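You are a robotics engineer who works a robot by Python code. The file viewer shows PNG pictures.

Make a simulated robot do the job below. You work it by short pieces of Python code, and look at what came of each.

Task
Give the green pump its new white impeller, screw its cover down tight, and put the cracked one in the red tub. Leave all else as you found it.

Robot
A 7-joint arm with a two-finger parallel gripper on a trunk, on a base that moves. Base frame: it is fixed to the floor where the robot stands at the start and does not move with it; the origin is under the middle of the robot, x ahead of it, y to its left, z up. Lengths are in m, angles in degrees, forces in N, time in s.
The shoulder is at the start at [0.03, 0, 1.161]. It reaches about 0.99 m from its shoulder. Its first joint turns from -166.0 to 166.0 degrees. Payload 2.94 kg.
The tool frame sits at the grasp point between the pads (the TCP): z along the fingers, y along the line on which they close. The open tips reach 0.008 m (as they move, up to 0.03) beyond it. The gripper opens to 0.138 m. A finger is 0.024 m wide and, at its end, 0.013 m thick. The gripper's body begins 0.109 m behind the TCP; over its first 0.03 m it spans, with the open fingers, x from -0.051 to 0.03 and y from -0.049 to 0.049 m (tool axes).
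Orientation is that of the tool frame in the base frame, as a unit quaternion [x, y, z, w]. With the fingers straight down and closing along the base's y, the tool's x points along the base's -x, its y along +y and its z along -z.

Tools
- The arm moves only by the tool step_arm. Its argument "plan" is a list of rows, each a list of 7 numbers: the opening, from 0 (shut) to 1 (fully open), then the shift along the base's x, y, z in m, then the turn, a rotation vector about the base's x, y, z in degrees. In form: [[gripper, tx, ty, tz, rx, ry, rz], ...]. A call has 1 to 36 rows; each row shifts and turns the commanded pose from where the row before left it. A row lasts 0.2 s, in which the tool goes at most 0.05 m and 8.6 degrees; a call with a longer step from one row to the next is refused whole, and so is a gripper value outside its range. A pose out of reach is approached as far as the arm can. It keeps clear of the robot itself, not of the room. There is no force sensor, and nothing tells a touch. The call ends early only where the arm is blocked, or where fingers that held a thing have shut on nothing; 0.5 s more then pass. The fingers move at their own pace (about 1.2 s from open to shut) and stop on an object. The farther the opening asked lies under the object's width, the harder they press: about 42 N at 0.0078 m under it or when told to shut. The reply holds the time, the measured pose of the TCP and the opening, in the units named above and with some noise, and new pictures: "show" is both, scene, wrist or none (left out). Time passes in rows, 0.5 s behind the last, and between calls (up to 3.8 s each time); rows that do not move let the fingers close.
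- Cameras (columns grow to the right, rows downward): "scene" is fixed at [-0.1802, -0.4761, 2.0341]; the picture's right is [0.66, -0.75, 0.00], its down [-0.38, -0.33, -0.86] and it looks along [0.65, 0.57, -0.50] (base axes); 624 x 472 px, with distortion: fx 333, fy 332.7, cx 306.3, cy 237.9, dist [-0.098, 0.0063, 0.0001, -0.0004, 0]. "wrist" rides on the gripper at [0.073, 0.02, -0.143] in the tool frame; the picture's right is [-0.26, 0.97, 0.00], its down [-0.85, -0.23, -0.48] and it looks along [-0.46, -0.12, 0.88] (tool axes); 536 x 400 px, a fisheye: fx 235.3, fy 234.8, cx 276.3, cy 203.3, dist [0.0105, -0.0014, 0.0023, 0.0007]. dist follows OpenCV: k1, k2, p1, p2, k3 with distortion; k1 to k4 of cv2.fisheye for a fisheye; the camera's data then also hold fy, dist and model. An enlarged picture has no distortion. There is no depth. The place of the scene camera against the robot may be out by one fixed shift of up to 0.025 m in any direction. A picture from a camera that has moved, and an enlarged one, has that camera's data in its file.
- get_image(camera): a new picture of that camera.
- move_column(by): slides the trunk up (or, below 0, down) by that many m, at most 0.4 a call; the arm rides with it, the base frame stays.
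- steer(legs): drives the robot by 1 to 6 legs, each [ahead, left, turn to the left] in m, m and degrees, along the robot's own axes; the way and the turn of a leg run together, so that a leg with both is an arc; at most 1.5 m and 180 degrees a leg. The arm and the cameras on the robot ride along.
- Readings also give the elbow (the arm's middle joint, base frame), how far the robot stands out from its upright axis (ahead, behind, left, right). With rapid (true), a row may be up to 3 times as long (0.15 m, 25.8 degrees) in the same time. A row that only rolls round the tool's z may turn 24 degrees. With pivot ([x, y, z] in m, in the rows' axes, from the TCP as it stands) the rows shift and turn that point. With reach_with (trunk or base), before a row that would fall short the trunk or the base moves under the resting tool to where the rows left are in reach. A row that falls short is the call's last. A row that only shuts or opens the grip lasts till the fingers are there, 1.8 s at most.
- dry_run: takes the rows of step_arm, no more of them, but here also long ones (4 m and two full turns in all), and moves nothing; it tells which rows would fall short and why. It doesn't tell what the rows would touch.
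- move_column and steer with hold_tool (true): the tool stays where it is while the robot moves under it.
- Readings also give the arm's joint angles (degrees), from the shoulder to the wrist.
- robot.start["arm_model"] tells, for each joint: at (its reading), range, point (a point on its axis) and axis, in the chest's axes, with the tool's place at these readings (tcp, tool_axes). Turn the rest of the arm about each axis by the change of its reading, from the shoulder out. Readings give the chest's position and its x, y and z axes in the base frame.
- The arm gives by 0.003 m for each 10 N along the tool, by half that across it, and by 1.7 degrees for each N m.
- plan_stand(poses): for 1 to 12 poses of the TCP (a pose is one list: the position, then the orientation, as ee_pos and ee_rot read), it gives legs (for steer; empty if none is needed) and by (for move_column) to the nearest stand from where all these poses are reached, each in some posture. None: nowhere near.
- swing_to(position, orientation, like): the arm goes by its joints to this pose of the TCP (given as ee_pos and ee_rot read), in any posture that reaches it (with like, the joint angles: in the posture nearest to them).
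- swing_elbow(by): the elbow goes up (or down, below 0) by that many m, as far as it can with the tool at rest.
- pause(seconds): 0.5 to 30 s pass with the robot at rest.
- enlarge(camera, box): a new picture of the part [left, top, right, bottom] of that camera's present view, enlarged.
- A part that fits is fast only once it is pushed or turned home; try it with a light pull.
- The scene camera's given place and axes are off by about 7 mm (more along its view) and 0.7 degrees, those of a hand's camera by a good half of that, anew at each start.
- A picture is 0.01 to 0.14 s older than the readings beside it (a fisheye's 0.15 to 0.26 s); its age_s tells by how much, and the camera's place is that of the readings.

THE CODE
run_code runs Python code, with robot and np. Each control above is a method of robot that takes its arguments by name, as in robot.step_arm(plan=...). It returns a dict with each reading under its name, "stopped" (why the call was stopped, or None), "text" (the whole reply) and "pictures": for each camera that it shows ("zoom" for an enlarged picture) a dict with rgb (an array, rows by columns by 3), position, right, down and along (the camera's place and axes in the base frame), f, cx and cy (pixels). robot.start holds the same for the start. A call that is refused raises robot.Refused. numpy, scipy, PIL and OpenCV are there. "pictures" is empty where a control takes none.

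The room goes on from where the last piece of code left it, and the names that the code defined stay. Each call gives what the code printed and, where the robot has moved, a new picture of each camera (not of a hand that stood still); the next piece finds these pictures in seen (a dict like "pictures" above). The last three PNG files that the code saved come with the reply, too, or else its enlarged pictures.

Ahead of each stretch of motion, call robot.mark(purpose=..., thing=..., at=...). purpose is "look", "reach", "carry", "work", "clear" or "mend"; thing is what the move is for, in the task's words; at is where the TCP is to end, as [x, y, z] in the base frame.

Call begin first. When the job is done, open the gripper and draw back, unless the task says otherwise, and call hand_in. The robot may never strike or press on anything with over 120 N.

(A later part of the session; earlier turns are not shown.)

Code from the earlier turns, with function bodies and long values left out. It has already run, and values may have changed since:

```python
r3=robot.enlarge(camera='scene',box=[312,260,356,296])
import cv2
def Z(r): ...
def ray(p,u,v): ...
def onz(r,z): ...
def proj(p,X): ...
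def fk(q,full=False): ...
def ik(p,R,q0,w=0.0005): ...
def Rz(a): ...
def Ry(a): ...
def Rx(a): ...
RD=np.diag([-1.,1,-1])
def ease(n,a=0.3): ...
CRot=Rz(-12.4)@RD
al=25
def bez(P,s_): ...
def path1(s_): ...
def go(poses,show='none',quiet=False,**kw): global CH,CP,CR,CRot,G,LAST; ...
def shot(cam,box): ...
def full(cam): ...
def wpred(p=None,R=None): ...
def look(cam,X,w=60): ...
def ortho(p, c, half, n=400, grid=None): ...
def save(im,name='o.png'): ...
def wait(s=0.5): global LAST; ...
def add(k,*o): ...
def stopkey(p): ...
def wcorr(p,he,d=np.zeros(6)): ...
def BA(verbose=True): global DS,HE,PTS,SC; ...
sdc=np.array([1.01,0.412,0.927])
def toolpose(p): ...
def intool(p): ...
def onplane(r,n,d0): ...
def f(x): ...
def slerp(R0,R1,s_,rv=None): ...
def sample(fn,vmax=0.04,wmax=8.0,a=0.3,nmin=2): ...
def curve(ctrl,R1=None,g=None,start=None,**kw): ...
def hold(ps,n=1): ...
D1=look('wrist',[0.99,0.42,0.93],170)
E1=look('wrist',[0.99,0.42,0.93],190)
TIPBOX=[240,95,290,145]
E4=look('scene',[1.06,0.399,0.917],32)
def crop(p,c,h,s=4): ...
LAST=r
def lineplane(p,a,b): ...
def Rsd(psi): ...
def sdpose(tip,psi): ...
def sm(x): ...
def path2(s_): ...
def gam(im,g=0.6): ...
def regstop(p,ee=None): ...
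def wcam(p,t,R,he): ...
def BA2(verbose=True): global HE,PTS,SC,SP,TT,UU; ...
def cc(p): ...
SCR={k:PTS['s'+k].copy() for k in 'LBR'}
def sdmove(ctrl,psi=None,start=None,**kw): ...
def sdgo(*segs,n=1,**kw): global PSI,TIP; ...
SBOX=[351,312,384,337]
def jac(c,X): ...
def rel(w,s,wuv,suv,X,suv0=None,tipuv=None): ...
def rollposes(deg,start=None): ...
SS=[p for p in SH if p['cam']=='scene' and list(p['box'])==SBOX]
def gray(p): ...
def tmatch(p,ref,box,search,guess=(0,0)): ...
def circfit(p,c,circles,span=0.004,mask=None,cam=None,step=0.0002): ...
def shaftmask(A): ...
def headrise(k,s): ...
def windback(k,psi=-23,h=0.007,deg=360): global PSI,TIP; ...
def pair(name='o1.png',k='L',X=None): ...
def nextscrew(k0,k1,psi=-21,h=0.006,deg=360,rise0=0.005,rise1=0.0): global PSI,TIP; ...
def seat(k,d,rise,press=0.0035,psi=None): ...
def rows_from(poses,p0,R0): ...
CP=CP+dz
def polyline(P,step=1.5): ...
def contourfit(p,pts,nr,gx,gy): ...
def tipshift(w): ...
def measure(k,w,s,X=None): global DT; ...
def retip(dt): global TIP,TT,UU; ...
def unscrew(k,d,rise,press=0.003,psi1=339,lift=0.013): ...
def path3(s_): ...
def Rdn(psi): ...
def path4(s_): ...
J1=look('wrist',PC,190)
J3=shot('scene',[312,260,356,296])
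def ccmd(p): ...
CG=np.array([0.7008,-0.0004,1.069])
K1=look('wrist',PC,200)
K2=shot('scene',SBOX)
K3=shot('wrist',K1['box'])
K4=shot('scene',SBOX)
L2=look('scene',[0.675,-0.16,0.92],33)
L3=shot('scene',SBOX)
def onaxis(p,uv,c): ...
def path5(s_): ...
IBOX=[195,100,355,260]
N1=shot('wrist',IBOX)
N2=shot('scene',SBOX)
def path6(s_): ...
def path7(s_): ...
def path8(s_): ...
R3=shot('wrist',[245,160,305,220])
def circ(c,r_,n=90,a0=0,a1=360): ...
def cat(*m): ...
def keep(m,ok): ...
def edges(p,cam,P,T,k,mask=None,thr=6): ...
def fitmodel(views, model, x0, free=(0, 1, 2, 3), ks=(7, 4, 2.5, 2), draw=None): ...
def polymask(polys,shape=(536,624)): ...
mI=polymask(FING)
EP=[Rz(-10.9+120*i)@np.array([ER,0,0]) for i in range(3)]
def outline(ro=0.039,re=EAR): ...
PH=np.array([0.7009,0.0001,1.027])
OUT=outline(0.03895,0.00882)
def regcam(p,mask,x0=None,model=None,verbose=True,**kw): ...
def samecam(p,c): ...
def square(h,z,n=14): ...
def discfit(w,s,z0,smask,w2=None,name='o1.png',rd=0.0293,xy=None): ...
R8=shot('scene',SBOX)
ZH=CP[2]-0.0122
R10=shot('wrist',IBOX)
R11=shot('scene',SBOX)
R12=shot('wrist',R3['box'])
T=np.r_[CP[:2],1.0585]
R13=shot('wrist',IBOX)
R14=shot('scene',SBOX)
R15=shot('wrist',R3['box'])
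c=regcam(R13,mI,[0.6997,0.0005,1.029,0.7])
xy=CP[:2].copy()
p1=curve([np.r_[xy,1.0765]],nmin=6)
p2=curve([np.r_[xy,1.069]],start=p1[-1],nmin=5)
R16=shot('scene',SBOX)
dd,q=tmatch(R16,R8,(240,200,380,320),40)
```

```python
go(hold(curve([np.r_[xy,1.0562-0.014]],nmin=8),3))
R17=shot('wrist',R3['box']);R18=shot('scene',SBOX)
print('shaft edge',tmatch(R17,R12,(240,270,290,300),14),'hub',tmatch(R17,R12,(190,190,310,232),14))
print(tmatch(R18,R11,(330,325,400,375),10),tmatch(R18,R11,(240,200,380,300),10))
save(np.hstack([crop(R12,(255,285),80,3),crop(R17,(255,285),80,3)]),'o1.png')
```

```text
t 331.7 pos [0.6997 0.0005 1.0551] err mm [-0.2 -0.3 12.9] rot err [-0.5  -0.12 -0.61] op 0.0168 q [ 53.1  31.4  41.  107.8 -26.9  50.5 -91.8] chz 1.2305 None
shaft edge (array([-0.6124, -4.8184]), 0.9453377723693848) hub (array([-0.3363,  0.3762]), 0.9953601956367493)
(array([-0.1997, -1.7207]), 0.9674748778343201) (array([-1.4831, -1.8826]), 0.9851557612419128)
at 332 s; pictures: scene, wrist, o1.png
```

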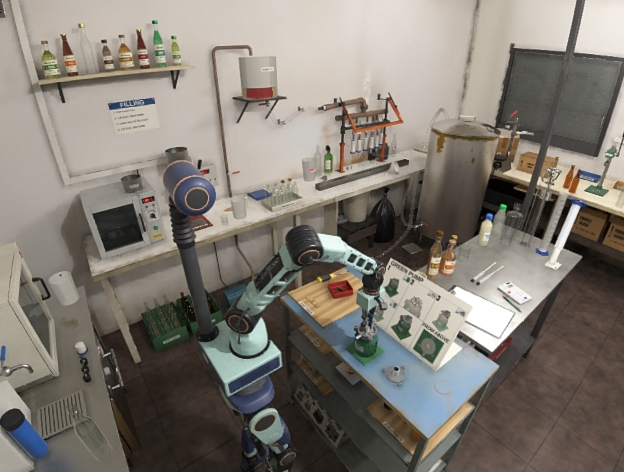

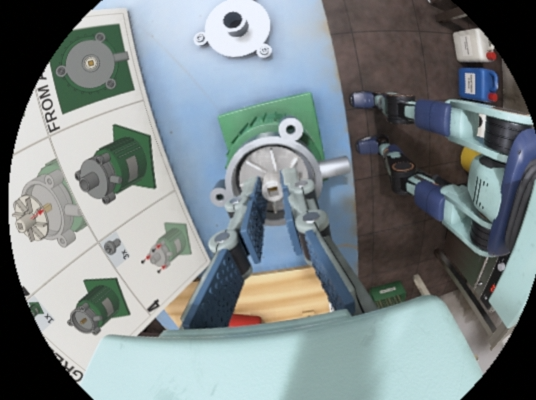

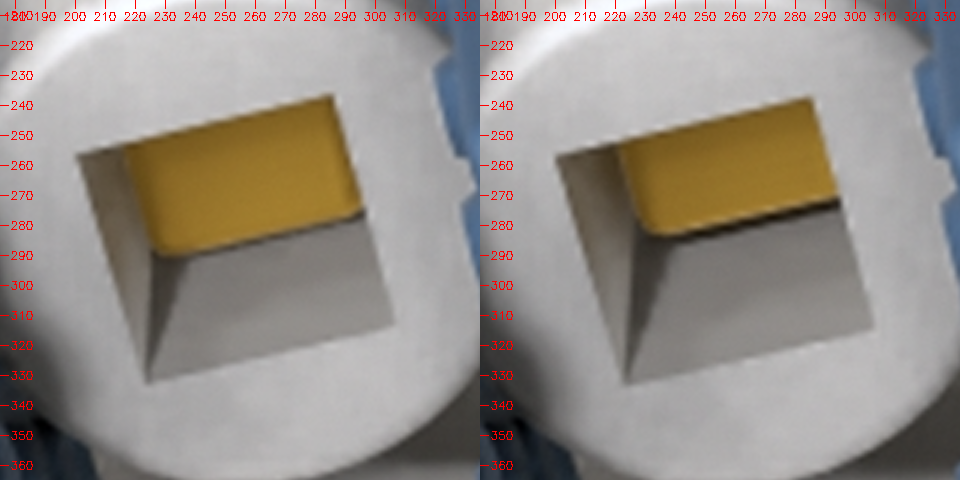

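```python
robot.mark(purpose='clear',thing='new white impeller',at=[xy[0],xy[1],1.09])
p_=np.r_[xy,1.055];R_a=CRot.copy()
ps=curve([p_],nmin=3)+[(0.13,p_,R_a),(0.2,p_,R_a),(0.2,p_,R_a)]
P_a=p_.copy();P_e=np.array([0.675,-0.16,0.977])
def path9(s_):
    p=bez([P_a,P_a+[0,0,0.09],P_a+[0,-0.03,0.08],P_e+[0.0,0.0,0.19],P_e+[0,0,0.08],P_e],s_)
    return 0.2+0.13*sm((s_-0.2)/0.6),p,slerp(R_a,Rdn(290),sm((s_-0.1)/0.8))
p2=sample(path9,vmax=0.035,a=0.35);print(len(p2),[x[1] for x in p2])
txt=robot.dry_run(plan=rows_from(ps+p2,CP,CRot))['text'];print(txt)
assert 'every row' in txt
go(ps,quiet=True)
robot.mark(purpose='reach',thing='pump cover',at=[0.675,-0.16,0.944])
go(hold(p2,2))
T1=shot('wrist',J1['box']);T2=shot('scene',SBOX);T3=shot('scene',L2['box'])
c,q=circfit(T1,np.array([0.675,-0.16,0.9365]),[(0.014,0)],0.004,cam=ccmd(T1),step=0.0004);print(c,q,CRot.T@(c-CP))
print(fitmodel([(T1,ccmd(T1),lambda uv:(uv[:,1]<280)|((uv[:,0]<320)&(uv[:,0]>205)))],OUT,[c[0],c[1],0.908,0.7]))
save(np.hstack([crop(L3,(311,300),100,3),crop(T2,(311,300),100,3)]),'o1.png');save(T1['rgb'],'o2.png')
```

```text
15 [array([0.6999, 0.0008, 1.0593]), array([0.6999, 0.0003, 1.0711]), array([ 0.6998, -0.0019,  1.0877]), array([ 0.6992, -0.0084,  1.1054]), array([ 0.6975, -0.0226,  1.1207]), array([ 0.6942, -0.0461,  1.1298]), array([ 0.6898, -0.0744,  1.1302]), array([ 0.6851, -0.1032,  1.1212]), array([ 0.6807, -0.1285,  1.1022]), array([ 0.6774, -0.1468,  1.0733]), array([ 0.6757, -0.156 ,  1.0413]), array([ 0.6751, -0.1592,  1.0134]), array([ 0.675 , -0.1599,  0.993 ]), array([ 0.675 , -0.16  ,  0.9809]), array([ 0.675, -0.16 ,  0.977])]
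every row is in reach
t 336.5 pos [ 0.6752 -0.1618  0.9774] err mm [ 0.2 -1.8  0.4] rot err [ 0.09 -0.07 -0.62] op 0.0456 q [  62.9   51.2   39.    89.3  -37.8   53.3 -132.9] chz 1.2311 None
[ 0.6726 -0.1562  0.9365] 4.129110336303711 [-0.0044  0.0009  0.0405]
(array([ 0.676 , -0.1586,  0.9073,  0.6707,  0.    ,  0.    ,  1.    ]), 0.06, 185)
at 337 s; pictures: scene, wrist, o1.png, o2.png
```

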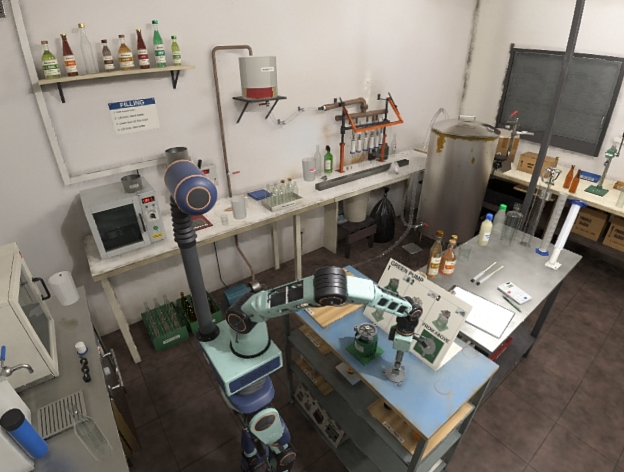

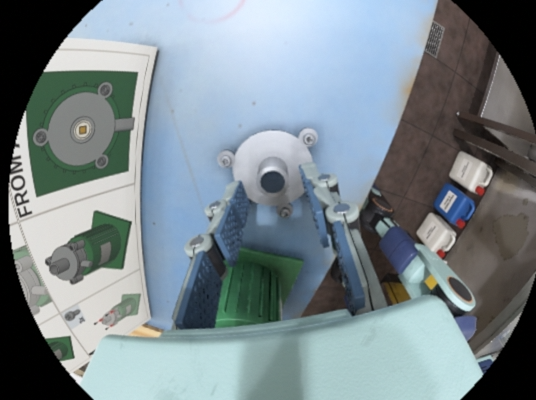

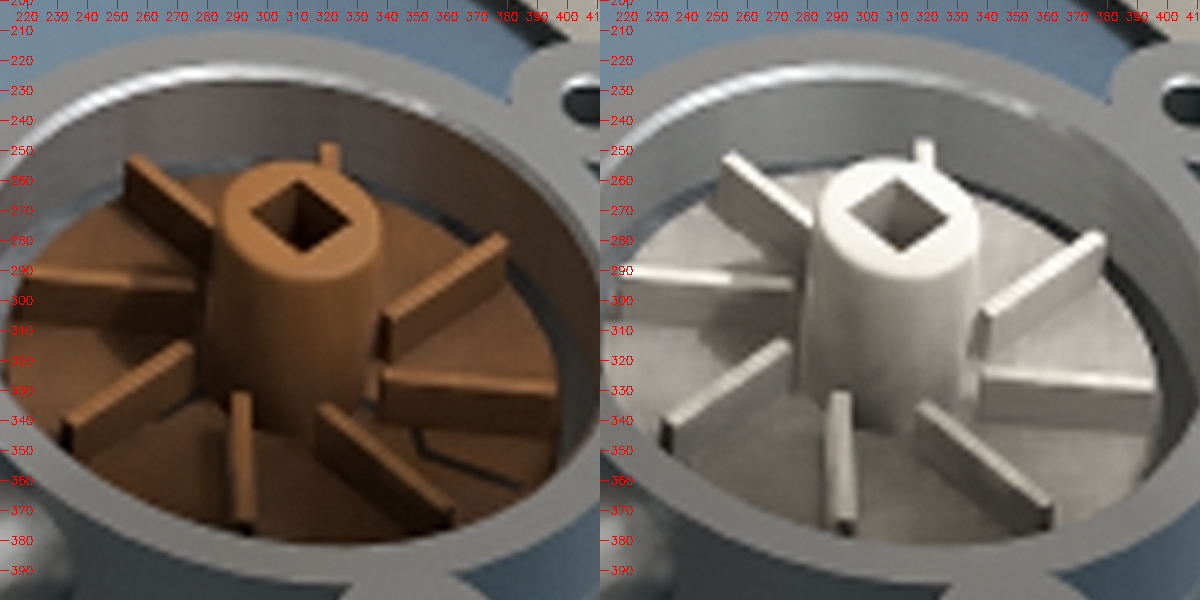

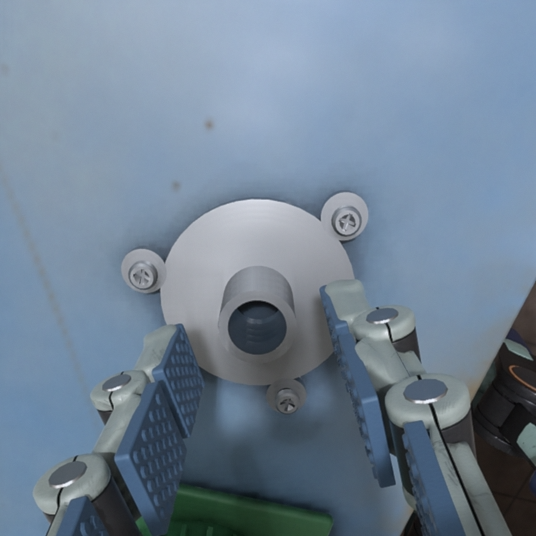

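```python
mK=polymask([[(170,282),(215,264),(226,330),(226,400),(205,480),(170,536),(50,536),(80,400),(130,385),(120,320),(165,308)],[(286,242),(335,236),(343,265),(380,270),(390,335),(420,355),(470,536),(360,536),(330,445),(298,340)]])
xK=fitmodel([(K1,ccmd(K1),mK)],OUT,[0.701,-0.0005,1.0325,0.7])[0];print(xK,xK[:3]-K1['cp'])
CG2=np.array([0.6758,-0.1585,0.944])
robot.mark(purpose='reach',thing='pump cover',at=list(CG2))
ps=curve([CG2+[0,0,0.02],CG2],None,0.30,vmax=0.012)
go(ps+[(0.0,CG2,CRot)])
assert 0.025<LAST['opening']<0.03
P_a=CP.copy();P_e=np.array([0.7008,-0.0004,1.087])
ps=curve([P_a+[0,0,0.09],[0.675,-0.175,1.16],[0.69,-0.07,1.16],P_e+[0,0,0.055],P_e],vmax=0.025,a=0.33)
print([x[1] for x in ps[6:]])
robot.mark(purpose='carry',thing='pump cover with its screws onto the pump',at=list(CG))
go(hold(ps,3))
U1=shot('wrist',K1['box']);U2=shot('scene',SBOX)
```

```text
[0.7005 0.0004 1.0331 0.7523 0.     0.     1.    ] [-0.0003  0.0008 -0.0359]
t 338.6 pos [ 0.6776 -0.1589  0.9437] err mm [ 1.8 -0.4 -0.3] rot err [ 0.07  0.09 -0.62] op 0.0278 q [  61.9   54.7   38.    89.2  -40.6   50.7 -130.8] chz 1.2312 None
[array([ 0.6763, -0.1574,  1.0273]), array([ 0.6769, -0.1542,  1.051 ]), array([ 0.678 , -0.1482,  1.0744]), array([ 0.6795, -0.1394,  1.0945]), array([ 0.6813, -0.1279,  1.111 ]), array([ 0.6835, -0.114 ,  1.1236]), array([ 0.6859, -0.0983,  1.1323]), array([ 0.6885, -0.0815,  1.1373]), array([ 0.6911, -0.0642,  1.1386]), array([ 0.6937, -0.0474,  1.1367]), array([ 0.696 , -0.032 ,  1.1316]), array([ 0.6978, -0.0198,  1.1246]), array([ 0.6991, -0.0113,  1.1168]), array([ 0.7   , -0.0058,  1.1089]), array([ 0.7005, -0.0027,  1.1017]), array([ 0.7007, -0.0011,  1.0956]), array([ 0.7008, -0.0005,  1.0909]), array([ 0.7008, -0.0004,  1.088 ]), array([ 0.7008, -0.0004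,  1.087 ])]
t 344.4 pos [ 0.7007 -0.0018  1.0857] err mm [-0.1 -1.4 -1.3] rot err [ 0.07  0.09 -0.62] op 0.0278 q [  60.    31.1   49.6  106.   -28.2   56.2 -119.9] chz 1.2307 None
at 344 s; pictures: scene, wrist, 347_zoom.png, 348_zoom.png
```

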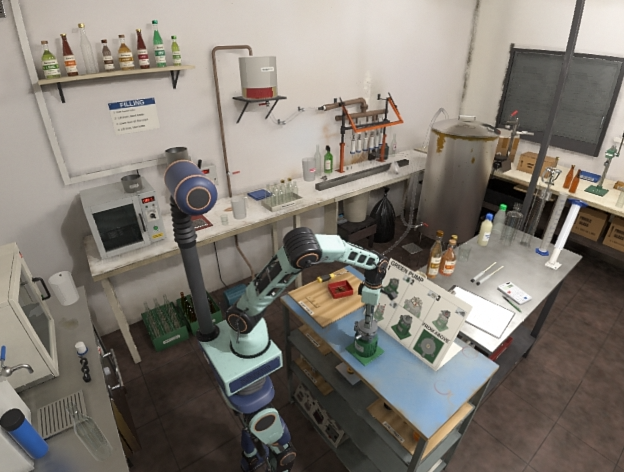

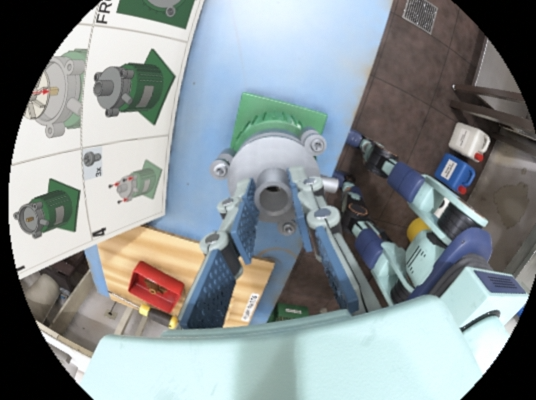

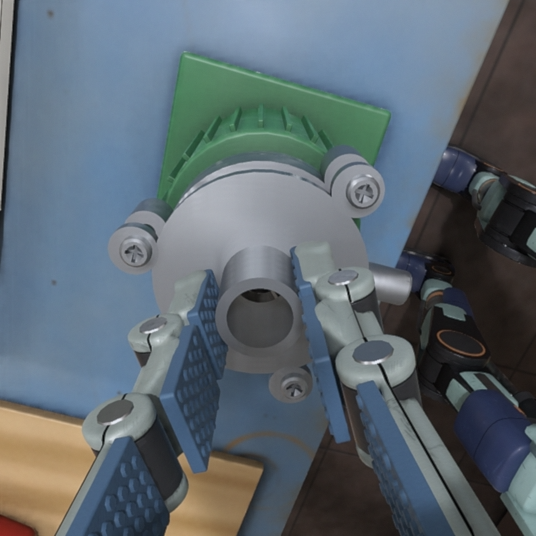

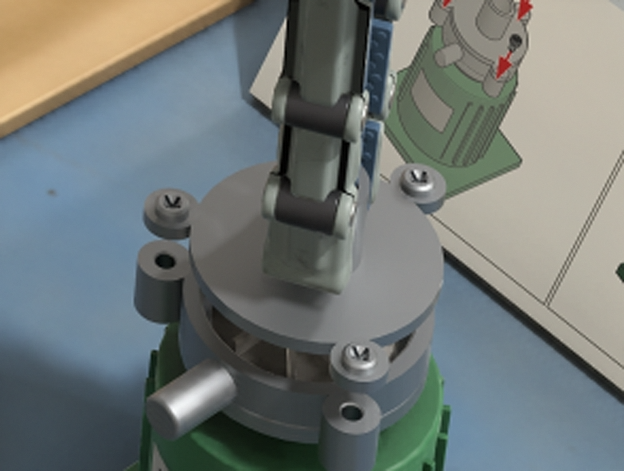

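```python
xs=fitmodel([(SS[4],cc(SS[4]),None)],OUT,[0.7009,0.0001,1.0325,0.05],free=(2,))[0];ZC=xs[2];print('cover top seated',ZC)
def regto(p,x,target,yaw=0.05):
    c=ccmd(p);D=Rz(yaw-x[3]);c['position']=target+D@(c['position']-x[:3])
    for k in('right','down','along'): c[k]=D@c[k]
    return c
cK=regto(K1,xK,np.r_[PH[:2],ZC])
def seg3(cam,p,a,b,z,n=30):
    A,B=onz(ray(cam,*a),z),onz(ray(cam,*b),z);P=A+np.linspace(0.05,0.95,n)[:,None]*(B-A);T=np.tile((B-A)/np.linalg.norm(B-A),(n,1))
    e,nn,ok=edges(p,cam,P,T,3);P=np.array([onz(ray(cam,*u),z) for u in e[ok]]);return P-PH,T[ok]
PLATE=cat(seg3(cK,K1,(177,55),(398,115),0.908),seg3(cK,K1,(176,57),(158,185),0.908),seg3(cK,K1,(399,118),(381,168),0.908))
def coverfit(w,s,z0,name='o1.png'):
    xc=fitmodel([(w,ccmd(w),mK)],OUT,list(w['cp']+[0,0,-0.0363])+[0.7+PSIC-290])[0]
    m=np.ones((536,624),np.uint8)
    for c_,r_ in [([0,0,0],0.0405)]+[(e,0.0102) for e in EP]:
        pts=np.vstack([proj(ccmd(w),circ(Rz(xc[3])@np.array(c_)+xc[:3]+[0,0,dz],r_,40)[0]) for dz in (0,-0.0055)])
        cv2.fillConvexPoly(m,cv2.convexHull(pts.astype(np.int32)),0)
    mm=lambda uv:mK(uv)&(m[np.clip(uv[:,1].round().astype(int),0,535),np.clip(uv[:,0].round().astype(int),0,623)]>0)
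    ims=[w['rgb'].copy(),s['rgb'].copy()]
    xh,e,n=fitmodel([(w,ccmd(w),mK)],PLATE,[0.7005,0.0004,1.028,0.7],free=(0,1,3),ks=(9,5,3))
    xh,e,n=fitmodel([(w,ccmd(w),mm)],cat(OUT,PLATE),xh,draw=ims[:1],ks=(3,2,2));print('housing',xh[:4],e,n)
    print('wrist only: cover-housing',((xc[:3]-xh[:3]-[0,0,ZC-PH[2]])*1e3).round(2),'yaw',(xc[3]-xh[3]).round(2))
    c=regto(w,xh,PH)
    x0=np.r_[PH+xc[:3]-xh[:3],xc[3]-xh[3]+0.05]
    x,e,n=fitmodel([(w,c,mK),(s,cc(s),lambda uv:~((uv[:,0]>255)&(uv[:,0]<390)&(uv[:,1]<260)))],OUT,x0,draw=ims,ks=(5,3,2,2))
    print('both',((x[:3]-np.r_[PH[:2],ZC])*1e3).round(2),'yaw',(x[3]-0.05).round(2),e,n)
    a=np.zeros((536,536+624,3),np.uint8);a[:,:536]=ims[0];a[:ims[1].shape[0],536:]=ims[1];save(a,name)
    return x[:3]-np.r_[PH[:2],ZC],x[3]-0.05
PSIC=290
coverfit(K3,K4,0)
dc,yc=coverfit(U1,U2,0)
```

```text
cover top seated 1.0319437252957995
housing [0.7006 0.0005 1.0287 0.6355] 0.24 130
wrist only: cover-housing [-0.07 -0.06 13.49] yaw 0.13
both [ 0.03 -0.26 14.05] yaw 0.07 0.25 407
housing [0.7007 0.0005 1.0285 0.6851] 0.25 130
wrist only: cover-housing [ 0.11 -0.67 17.32] yaw -0.22
both [ 0.12 -0.75 17.65] yaw -0.21 0.25 414
at 344 s; pictures: o1.png
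```

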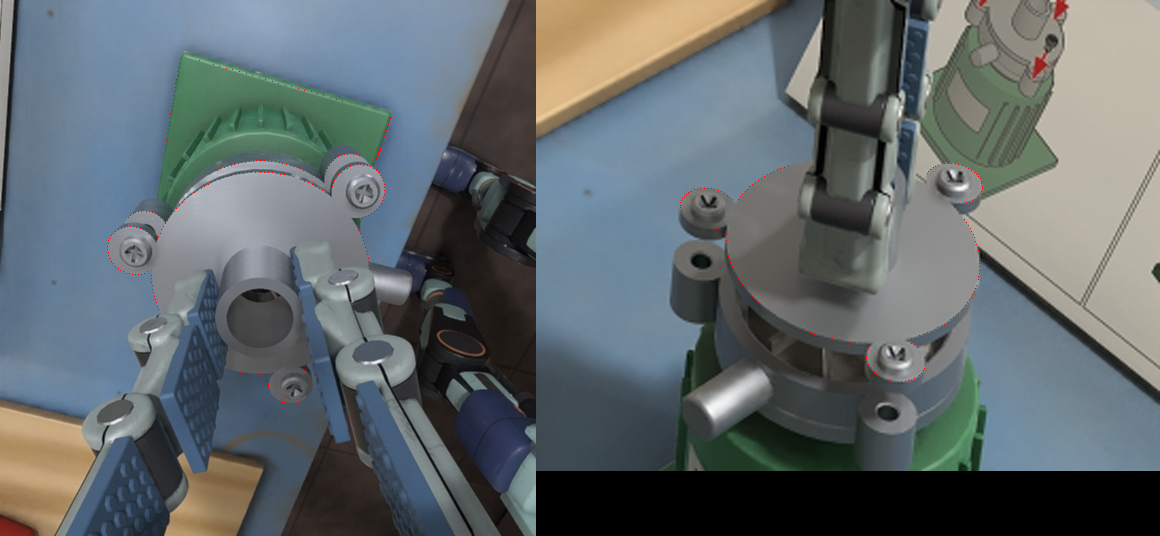

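```python
PSIC=290.2
T=CP+[-0.0001,0.0007,-0.012]
go(hold(curve([T+[0,0,0.009],T],Rdn(PSIC),nmin=7),2))
U3=shot('wrist',K1['box']);U4=shot('scene',SBOX)
dc,yc=coverfit(U3,U4,0)
```

```text
t 346.3 pos [ 0.6999 -0.002   1.0743] err mm [-0.8 -2.3 -0.7] rot err [ 0.16  0.03 -0.82] op 0.0278 q [  59.3   32.2   48.7  106.5  -29.2   54.8 -119.2] chz 1.2307 None
housing [0.7001 0.0006 1.0281 0.6582] 0.18 73
wrist only: cover-housing [ 0.6  -0.05  5.69] yaw 0.02
both [ 0.64 -0.74  5.88] yaw -0.23 0.39 380
at 346 s; pictures: scene, wrist, o1.png
```

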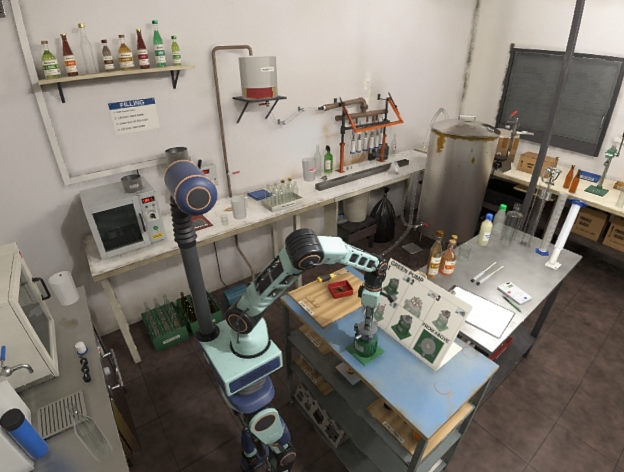

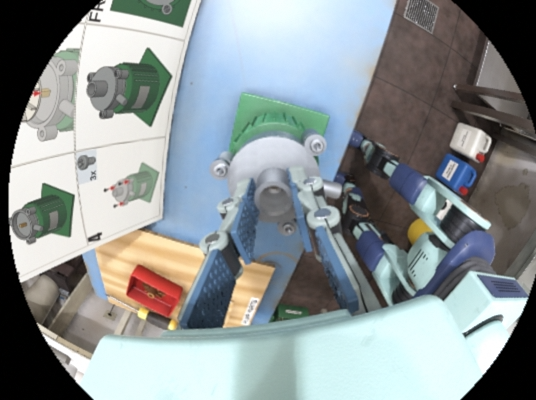

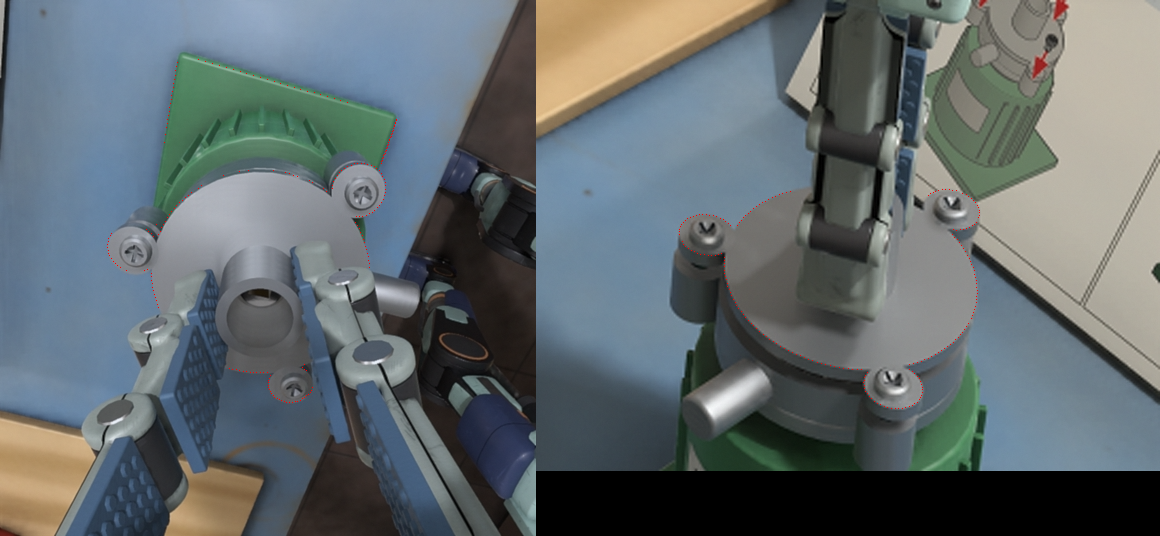

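```python
PSIC=290.3
T=CP+[-0.0005,0.0006,-0.009]
robot.mark(purpose='work',thing='pump cover: press it onto its seat',at=list(T))
go(hold(curve([T+[0,0,0.009],T+[0,0,0.008],T],Rdn(PSIC),nmin=8),2))
U5=shot('wrist',K1['box']);U6=shot('scene',SBOX)
dc,yc=coverfit(U5,U6,0)
save(np.hstack([K1['rgb'],U5['rgb']]),'o1.png');save(np.hstack([K2['rgb'],U6['rgb']]),'o2.png')
```

```text
t 348.4 pos [ 0.7007 -0.0004  1.0678] err mm [ 0.5 -1.3  1.8] rot err [-0.07 -0.09 -0.92] op 0.0278 q [  58.6   32.5   48.2  107.1  -29.9   53.8 -118.4] chz 1.2326 None
housing [0.6993 0.0003 1.0248 0.8188] 0.23 72
wrist only: cover-housing [ 0.88  0.84 -0.09] yaw -0.14
both [ 0.86  0.85 -0.45] yaw -0.17 0.25 388
at 348 s; pictures: scene, wrist, o1.png, o2.png
```

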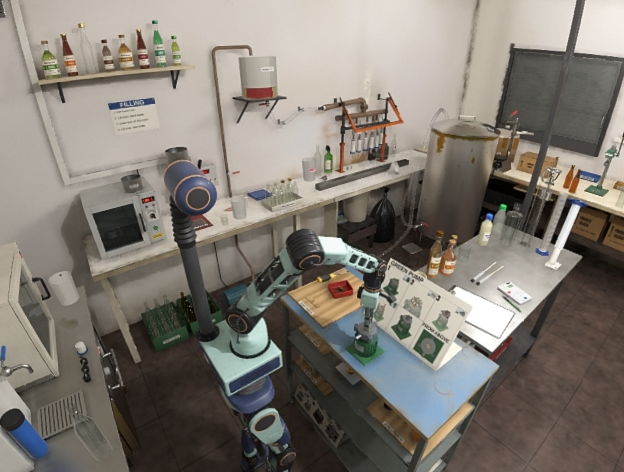

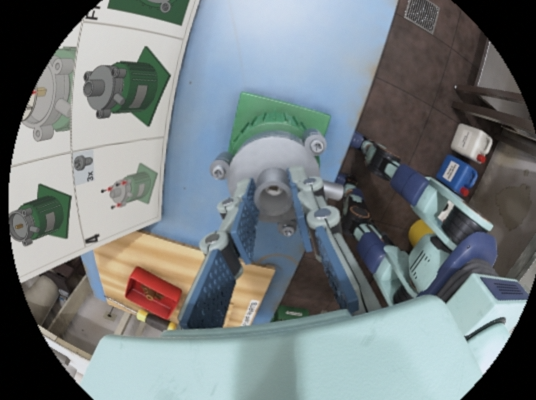

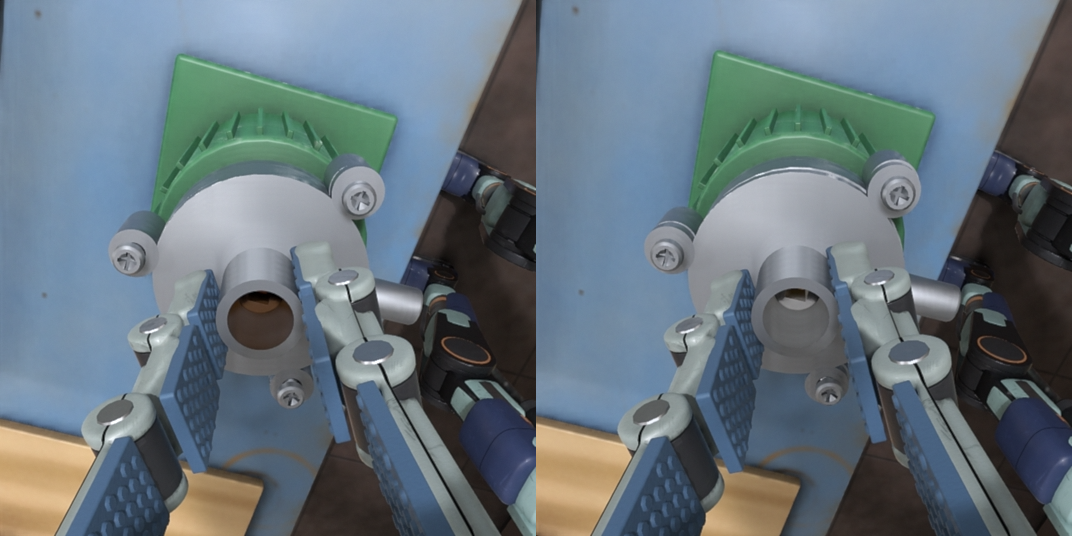

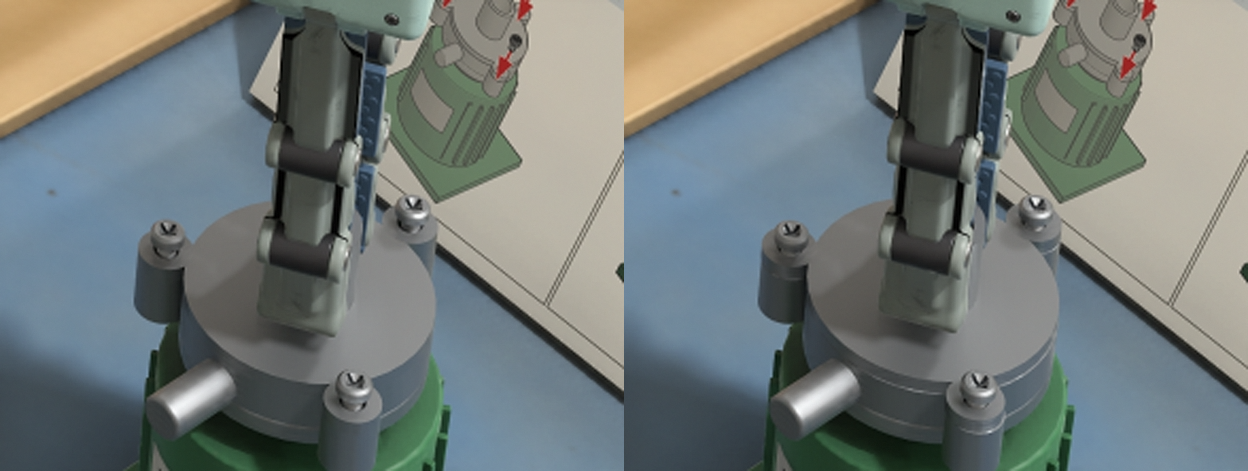

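```python
sm_=lambda uv:~((uv[:,0]>250)&(uv[:,0]<385)&(uv[:,1]<260))
def coverscene(s,m=sm_):
    x,e,n=fitmodel([(s,cc(s),m)],OUT,[0.7009,0.0001,ZC,0.05],free=(0,1,3),ks=(4,3,2,1.5));print('cover off mm',((x[:2]-PH[:2])*1e3).round(2),'yaw',(x[3]-0.05).round(2),e,n);return x
coverscene(K2);coverscene(U6);coverscene(SS[4])
V=[look('wrist',SCR[k],40) for k in 'LBR']
save(np.hstack([v['rgb'][100:440,100:440] for v in V]),'o1.png')
save(np.vstack([np.hstack([crop(p,proj(cc(p),SCR[k]).round().astype(int)+[0,5],40,4) for k in 'LBR']) for p in (K2,U6)]),'o2.png')
```

```text
cover off mm [-0.27 -0.12] yaw 0.03 0.24 212
cover off mm [0.46 0.6 ] yaw -0.21 0.25 208
cover off mm [-0.01 -0.01] yaw 0.03 0.24 215
at 348 s; pictures: o1.png, o2.png
```

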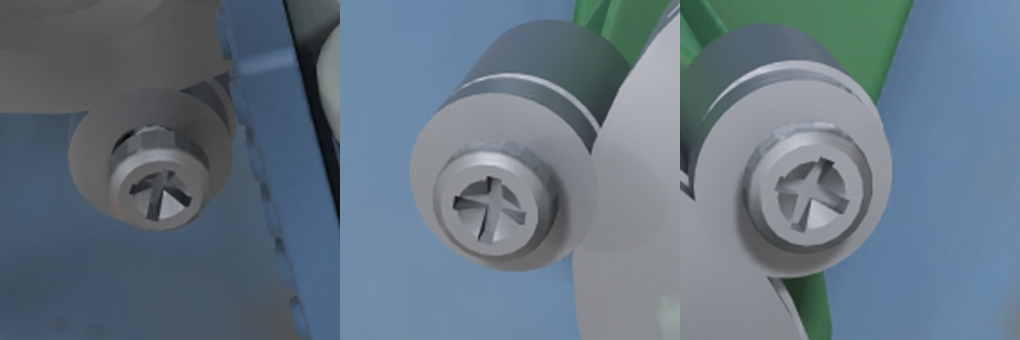

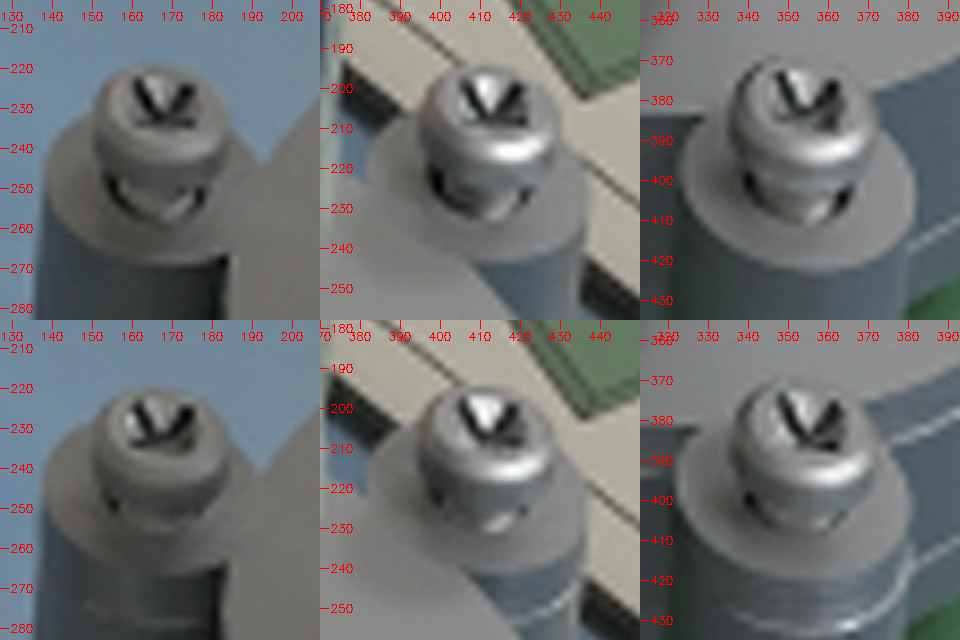

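```python
T=CP+[-0.0006,-0.0007,0.002];PSIC=290.45
go(hold(curve([T],Rdn(PSIC),nmin=3),1))
U7=shot('scene',SBOX);x=coverscene(U7)
save(np.vstack([np.hstack([crop(p,proj(cc(p),SCR[k]).round().astype(int)+[0,5],40,4) for k in 'LBR']) for p in (U7,)]),'o2.png')
W1=shot('scene',J3['box']);save(np.hstack([Z(r3)['rgb'],W1['rgb']]),'o1.png')
```

```text
t 349.3 pos [ 0.7003 -0.0007  1.0678] err mm [ 0.7 -0.9 -0.2] rot err [-0.22 -0.12 -0.5 ] op 0.0278 q [  58.9   32.4   48.3  107.2  -29.9   53.8 -119. ] chz 1.2296 None
cover off mm [0.14 0.41] yaw 0.26 0.25 211
at 349 s; pictures: scene, wrist, o2.png, o1.png
```

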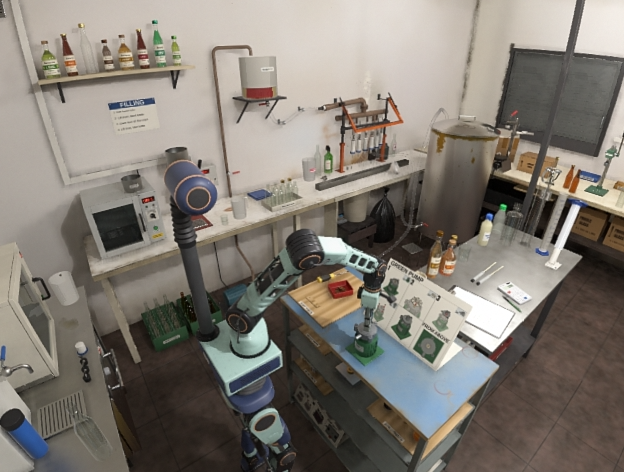

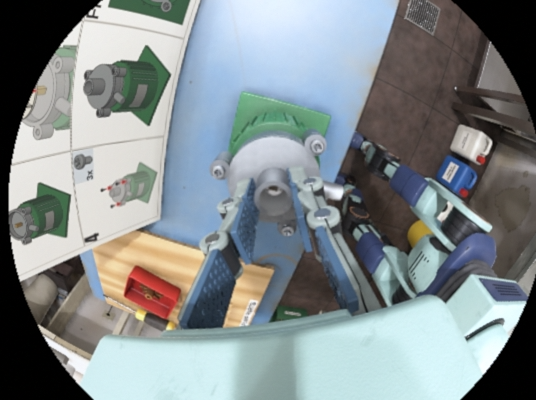

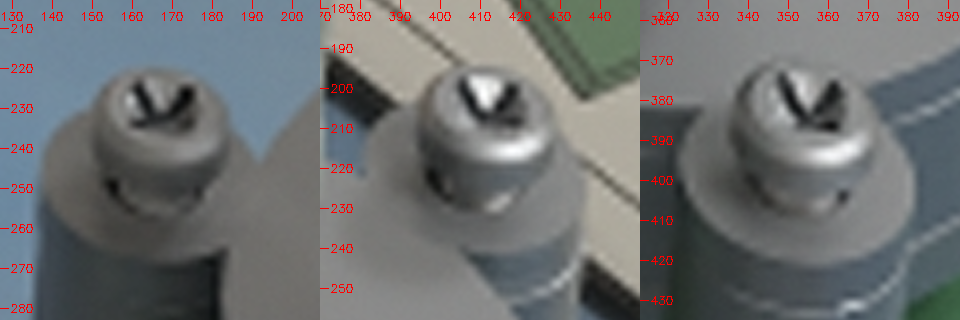

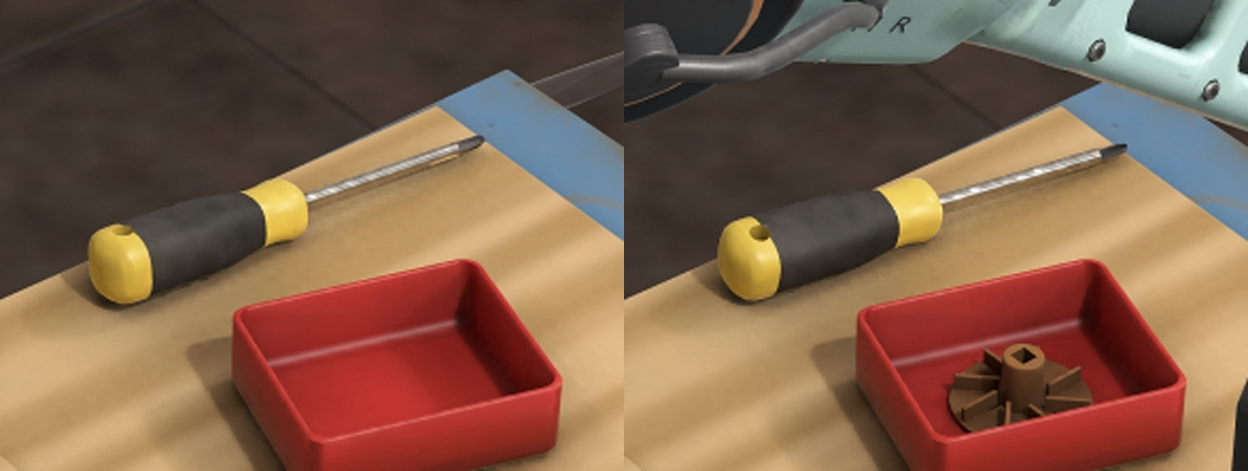

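```python
dtip=onz(ray(cc(W1),502,147),0.916)-onz(ray(cc(W1),483,140),0.916)
db,q=tmatch(W1,Z(r3),(85,240,160,308),20);dbut=onz(ray(cc(W1),*(np.array([120,262])+db)),0.927)-onz(ray(cc(W1),120,262),0.927)
print(dtip,dbut,db)
tip2=PTS['sd tip']+dtip;hole2=PTS['sd hole']+dbut
hd2=np.degrees(np.arctan2(*(tip2-hole2)[[1,0]]));SDU2=Rz(hd2)@np.array([1.,0,0]);print(hd2)
Rg2=Rz(hd2+0.5)@Ry(-(90-al))@Rz(180)@RD
GP2=hole2+SDU2*0.029;GP2[2]=0.9345;print(GP2)
pre2=GP2-SDU2*0.02+[0,0,0.045]
robot.mark(purpose='clear',thing='pump cover',at=list(CP+[0,0,0.05]))
p_=CP+[0,0,0.0005];R_a=CRot.copy()
ps=[(0.2,p_,R_a),(0.25,p_,R_a),(0.29,p_,R_a)]
P_a=p_.copy()
def path10(s_):
    p=bez([P_a,P_a+[0,0,0.07],P_a+[0,0.0,0.12],[0.84,0.38,1.17],pre2+[-0.02,0,0.06],pre2],s_)
    return 0.29+0.16*sm((s_-0.15)/0.6),p,slerp(R_a,Rg2,sm((s_-0.12)/0.8))
p2=sample(path10,vmax=0.045,a=0.28);print(len(p2),[x[1] for x in p2[:8]])
txt=robot.dry_run(plan=rows_from(ps+p2+[(0.4,GP2,Rg2)],CP,CRot))['text'];print(txt)
assert 'every row' in txt
go(ps,quiet=True)
robot.mark(purpose='reach',thing='screwdriver',at=list(GP2))
go(hold(p2,2))
X1=shot('wrist',D1['box']);X2=shot('scene',SBOX);coverscene(X2,None)
save(X1['rgb'],'o1.png');save(X2['rgb'],'o2.png');save(np.hstack([ortho(cc(D1),sdc,0.11,600,0.01),ortho(ccmd(X1),sdc,0.11,600,0.01)]),'o3.png')
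```

```text
[ 0.0012 -0.0094  0.    ] [ 0.0029 -0.      0.    ] [ 4.5756 -3.2312]
-19.949716402192717
[0.9565 0.4301 0.9345]
28 [array([0.6996, 0.0002, 1.0696]), array([0.6996, 0.0002, 1.0729]), array([0.6996, 0.0003, 1.0783]), array([0.6998, 0.0007, 1.0856]), array([0.7002, 0.0019, 1.0947]), array([0.7014, 0.0049, 1.1051]), array([0.7039, 0.0114, 1.1162]), array([0.7085, 0.0233, 1.1272])]
every row is in reach
t 356.4 pos [0.9392 0.4368 0.9783] err mm [ 1.5 -0.1 -1.2] rot err [ 0.56 -0.32 -0.37] op 0.0599 q [ -20.1   61.8   32.8  104.2 -128.3   74.3  -33.7] chz 1.2295 None
cover off mm [-0.09  0.23] yaw 0.19 0.24 229
at 356 s; pictures: scene, wrist, o1.png, o2.png, o3.png
```

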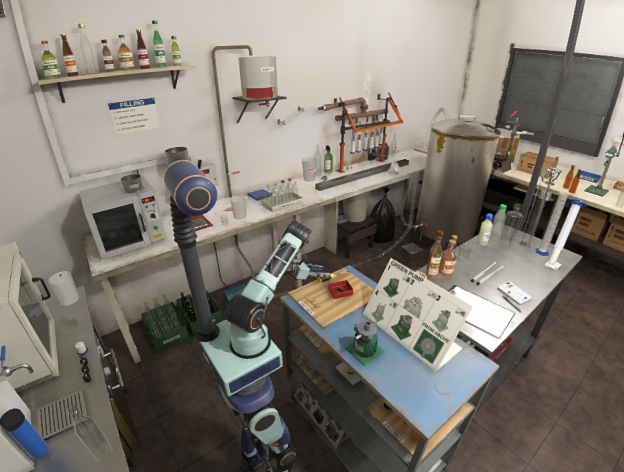

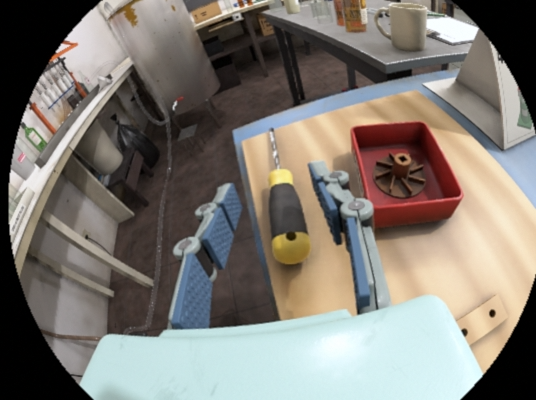

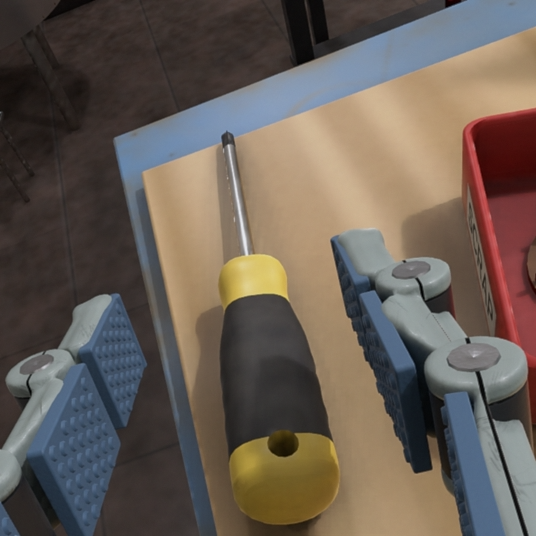

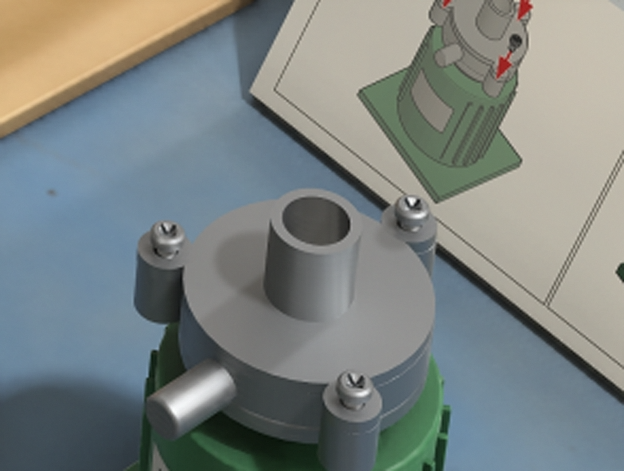

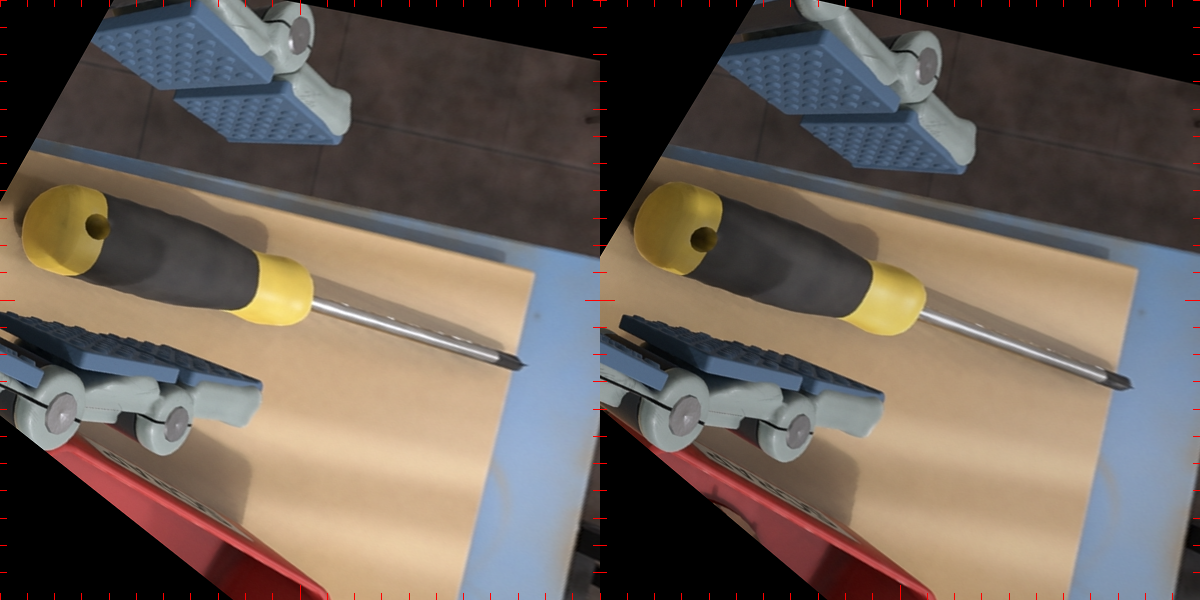

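```python
GP2=GP2+[-0.001,0.0005,0.0003]
robot.mark(purpose='reach',thing='screwdriver',at=list(GP2))
ps=curve([GP2+[0,0,0.02],GP2],Rg2,0.36,vmax=0.015)
r=go(hold(ps+[(0.0,GP2,Rg2)]))
Y1=shot('wrist',E1['box']);Y3=shot('wrist',TIPBOX);Y4=shot('scene',E4['box'])
save(np.hstack([E1['rgb'],Y1['rgb']]),'o1.png');save(np.hstack([gam(crop(Y3,(237,200),40,6)),gam(crop(Y4,(405,215),40,6)),gam(crop(Y4,(250,265),40,6))]),'o2.png');save(Y3['rgb'],'o3.png')
```

```text
t 358.6 pos [0.9563 0.428  0.9328] err mm [ 0.8 -2.6 -2. ] rot err [ 0.47 -0.3  -0.43] op 0.0328 q [ -20.4   68.5   30.4   98.3 -132.1   73.1  -32.8] chz 1.2301 None
at 359 s; pictures: scene, wrist, o1.png, o2.png, o3.png
```

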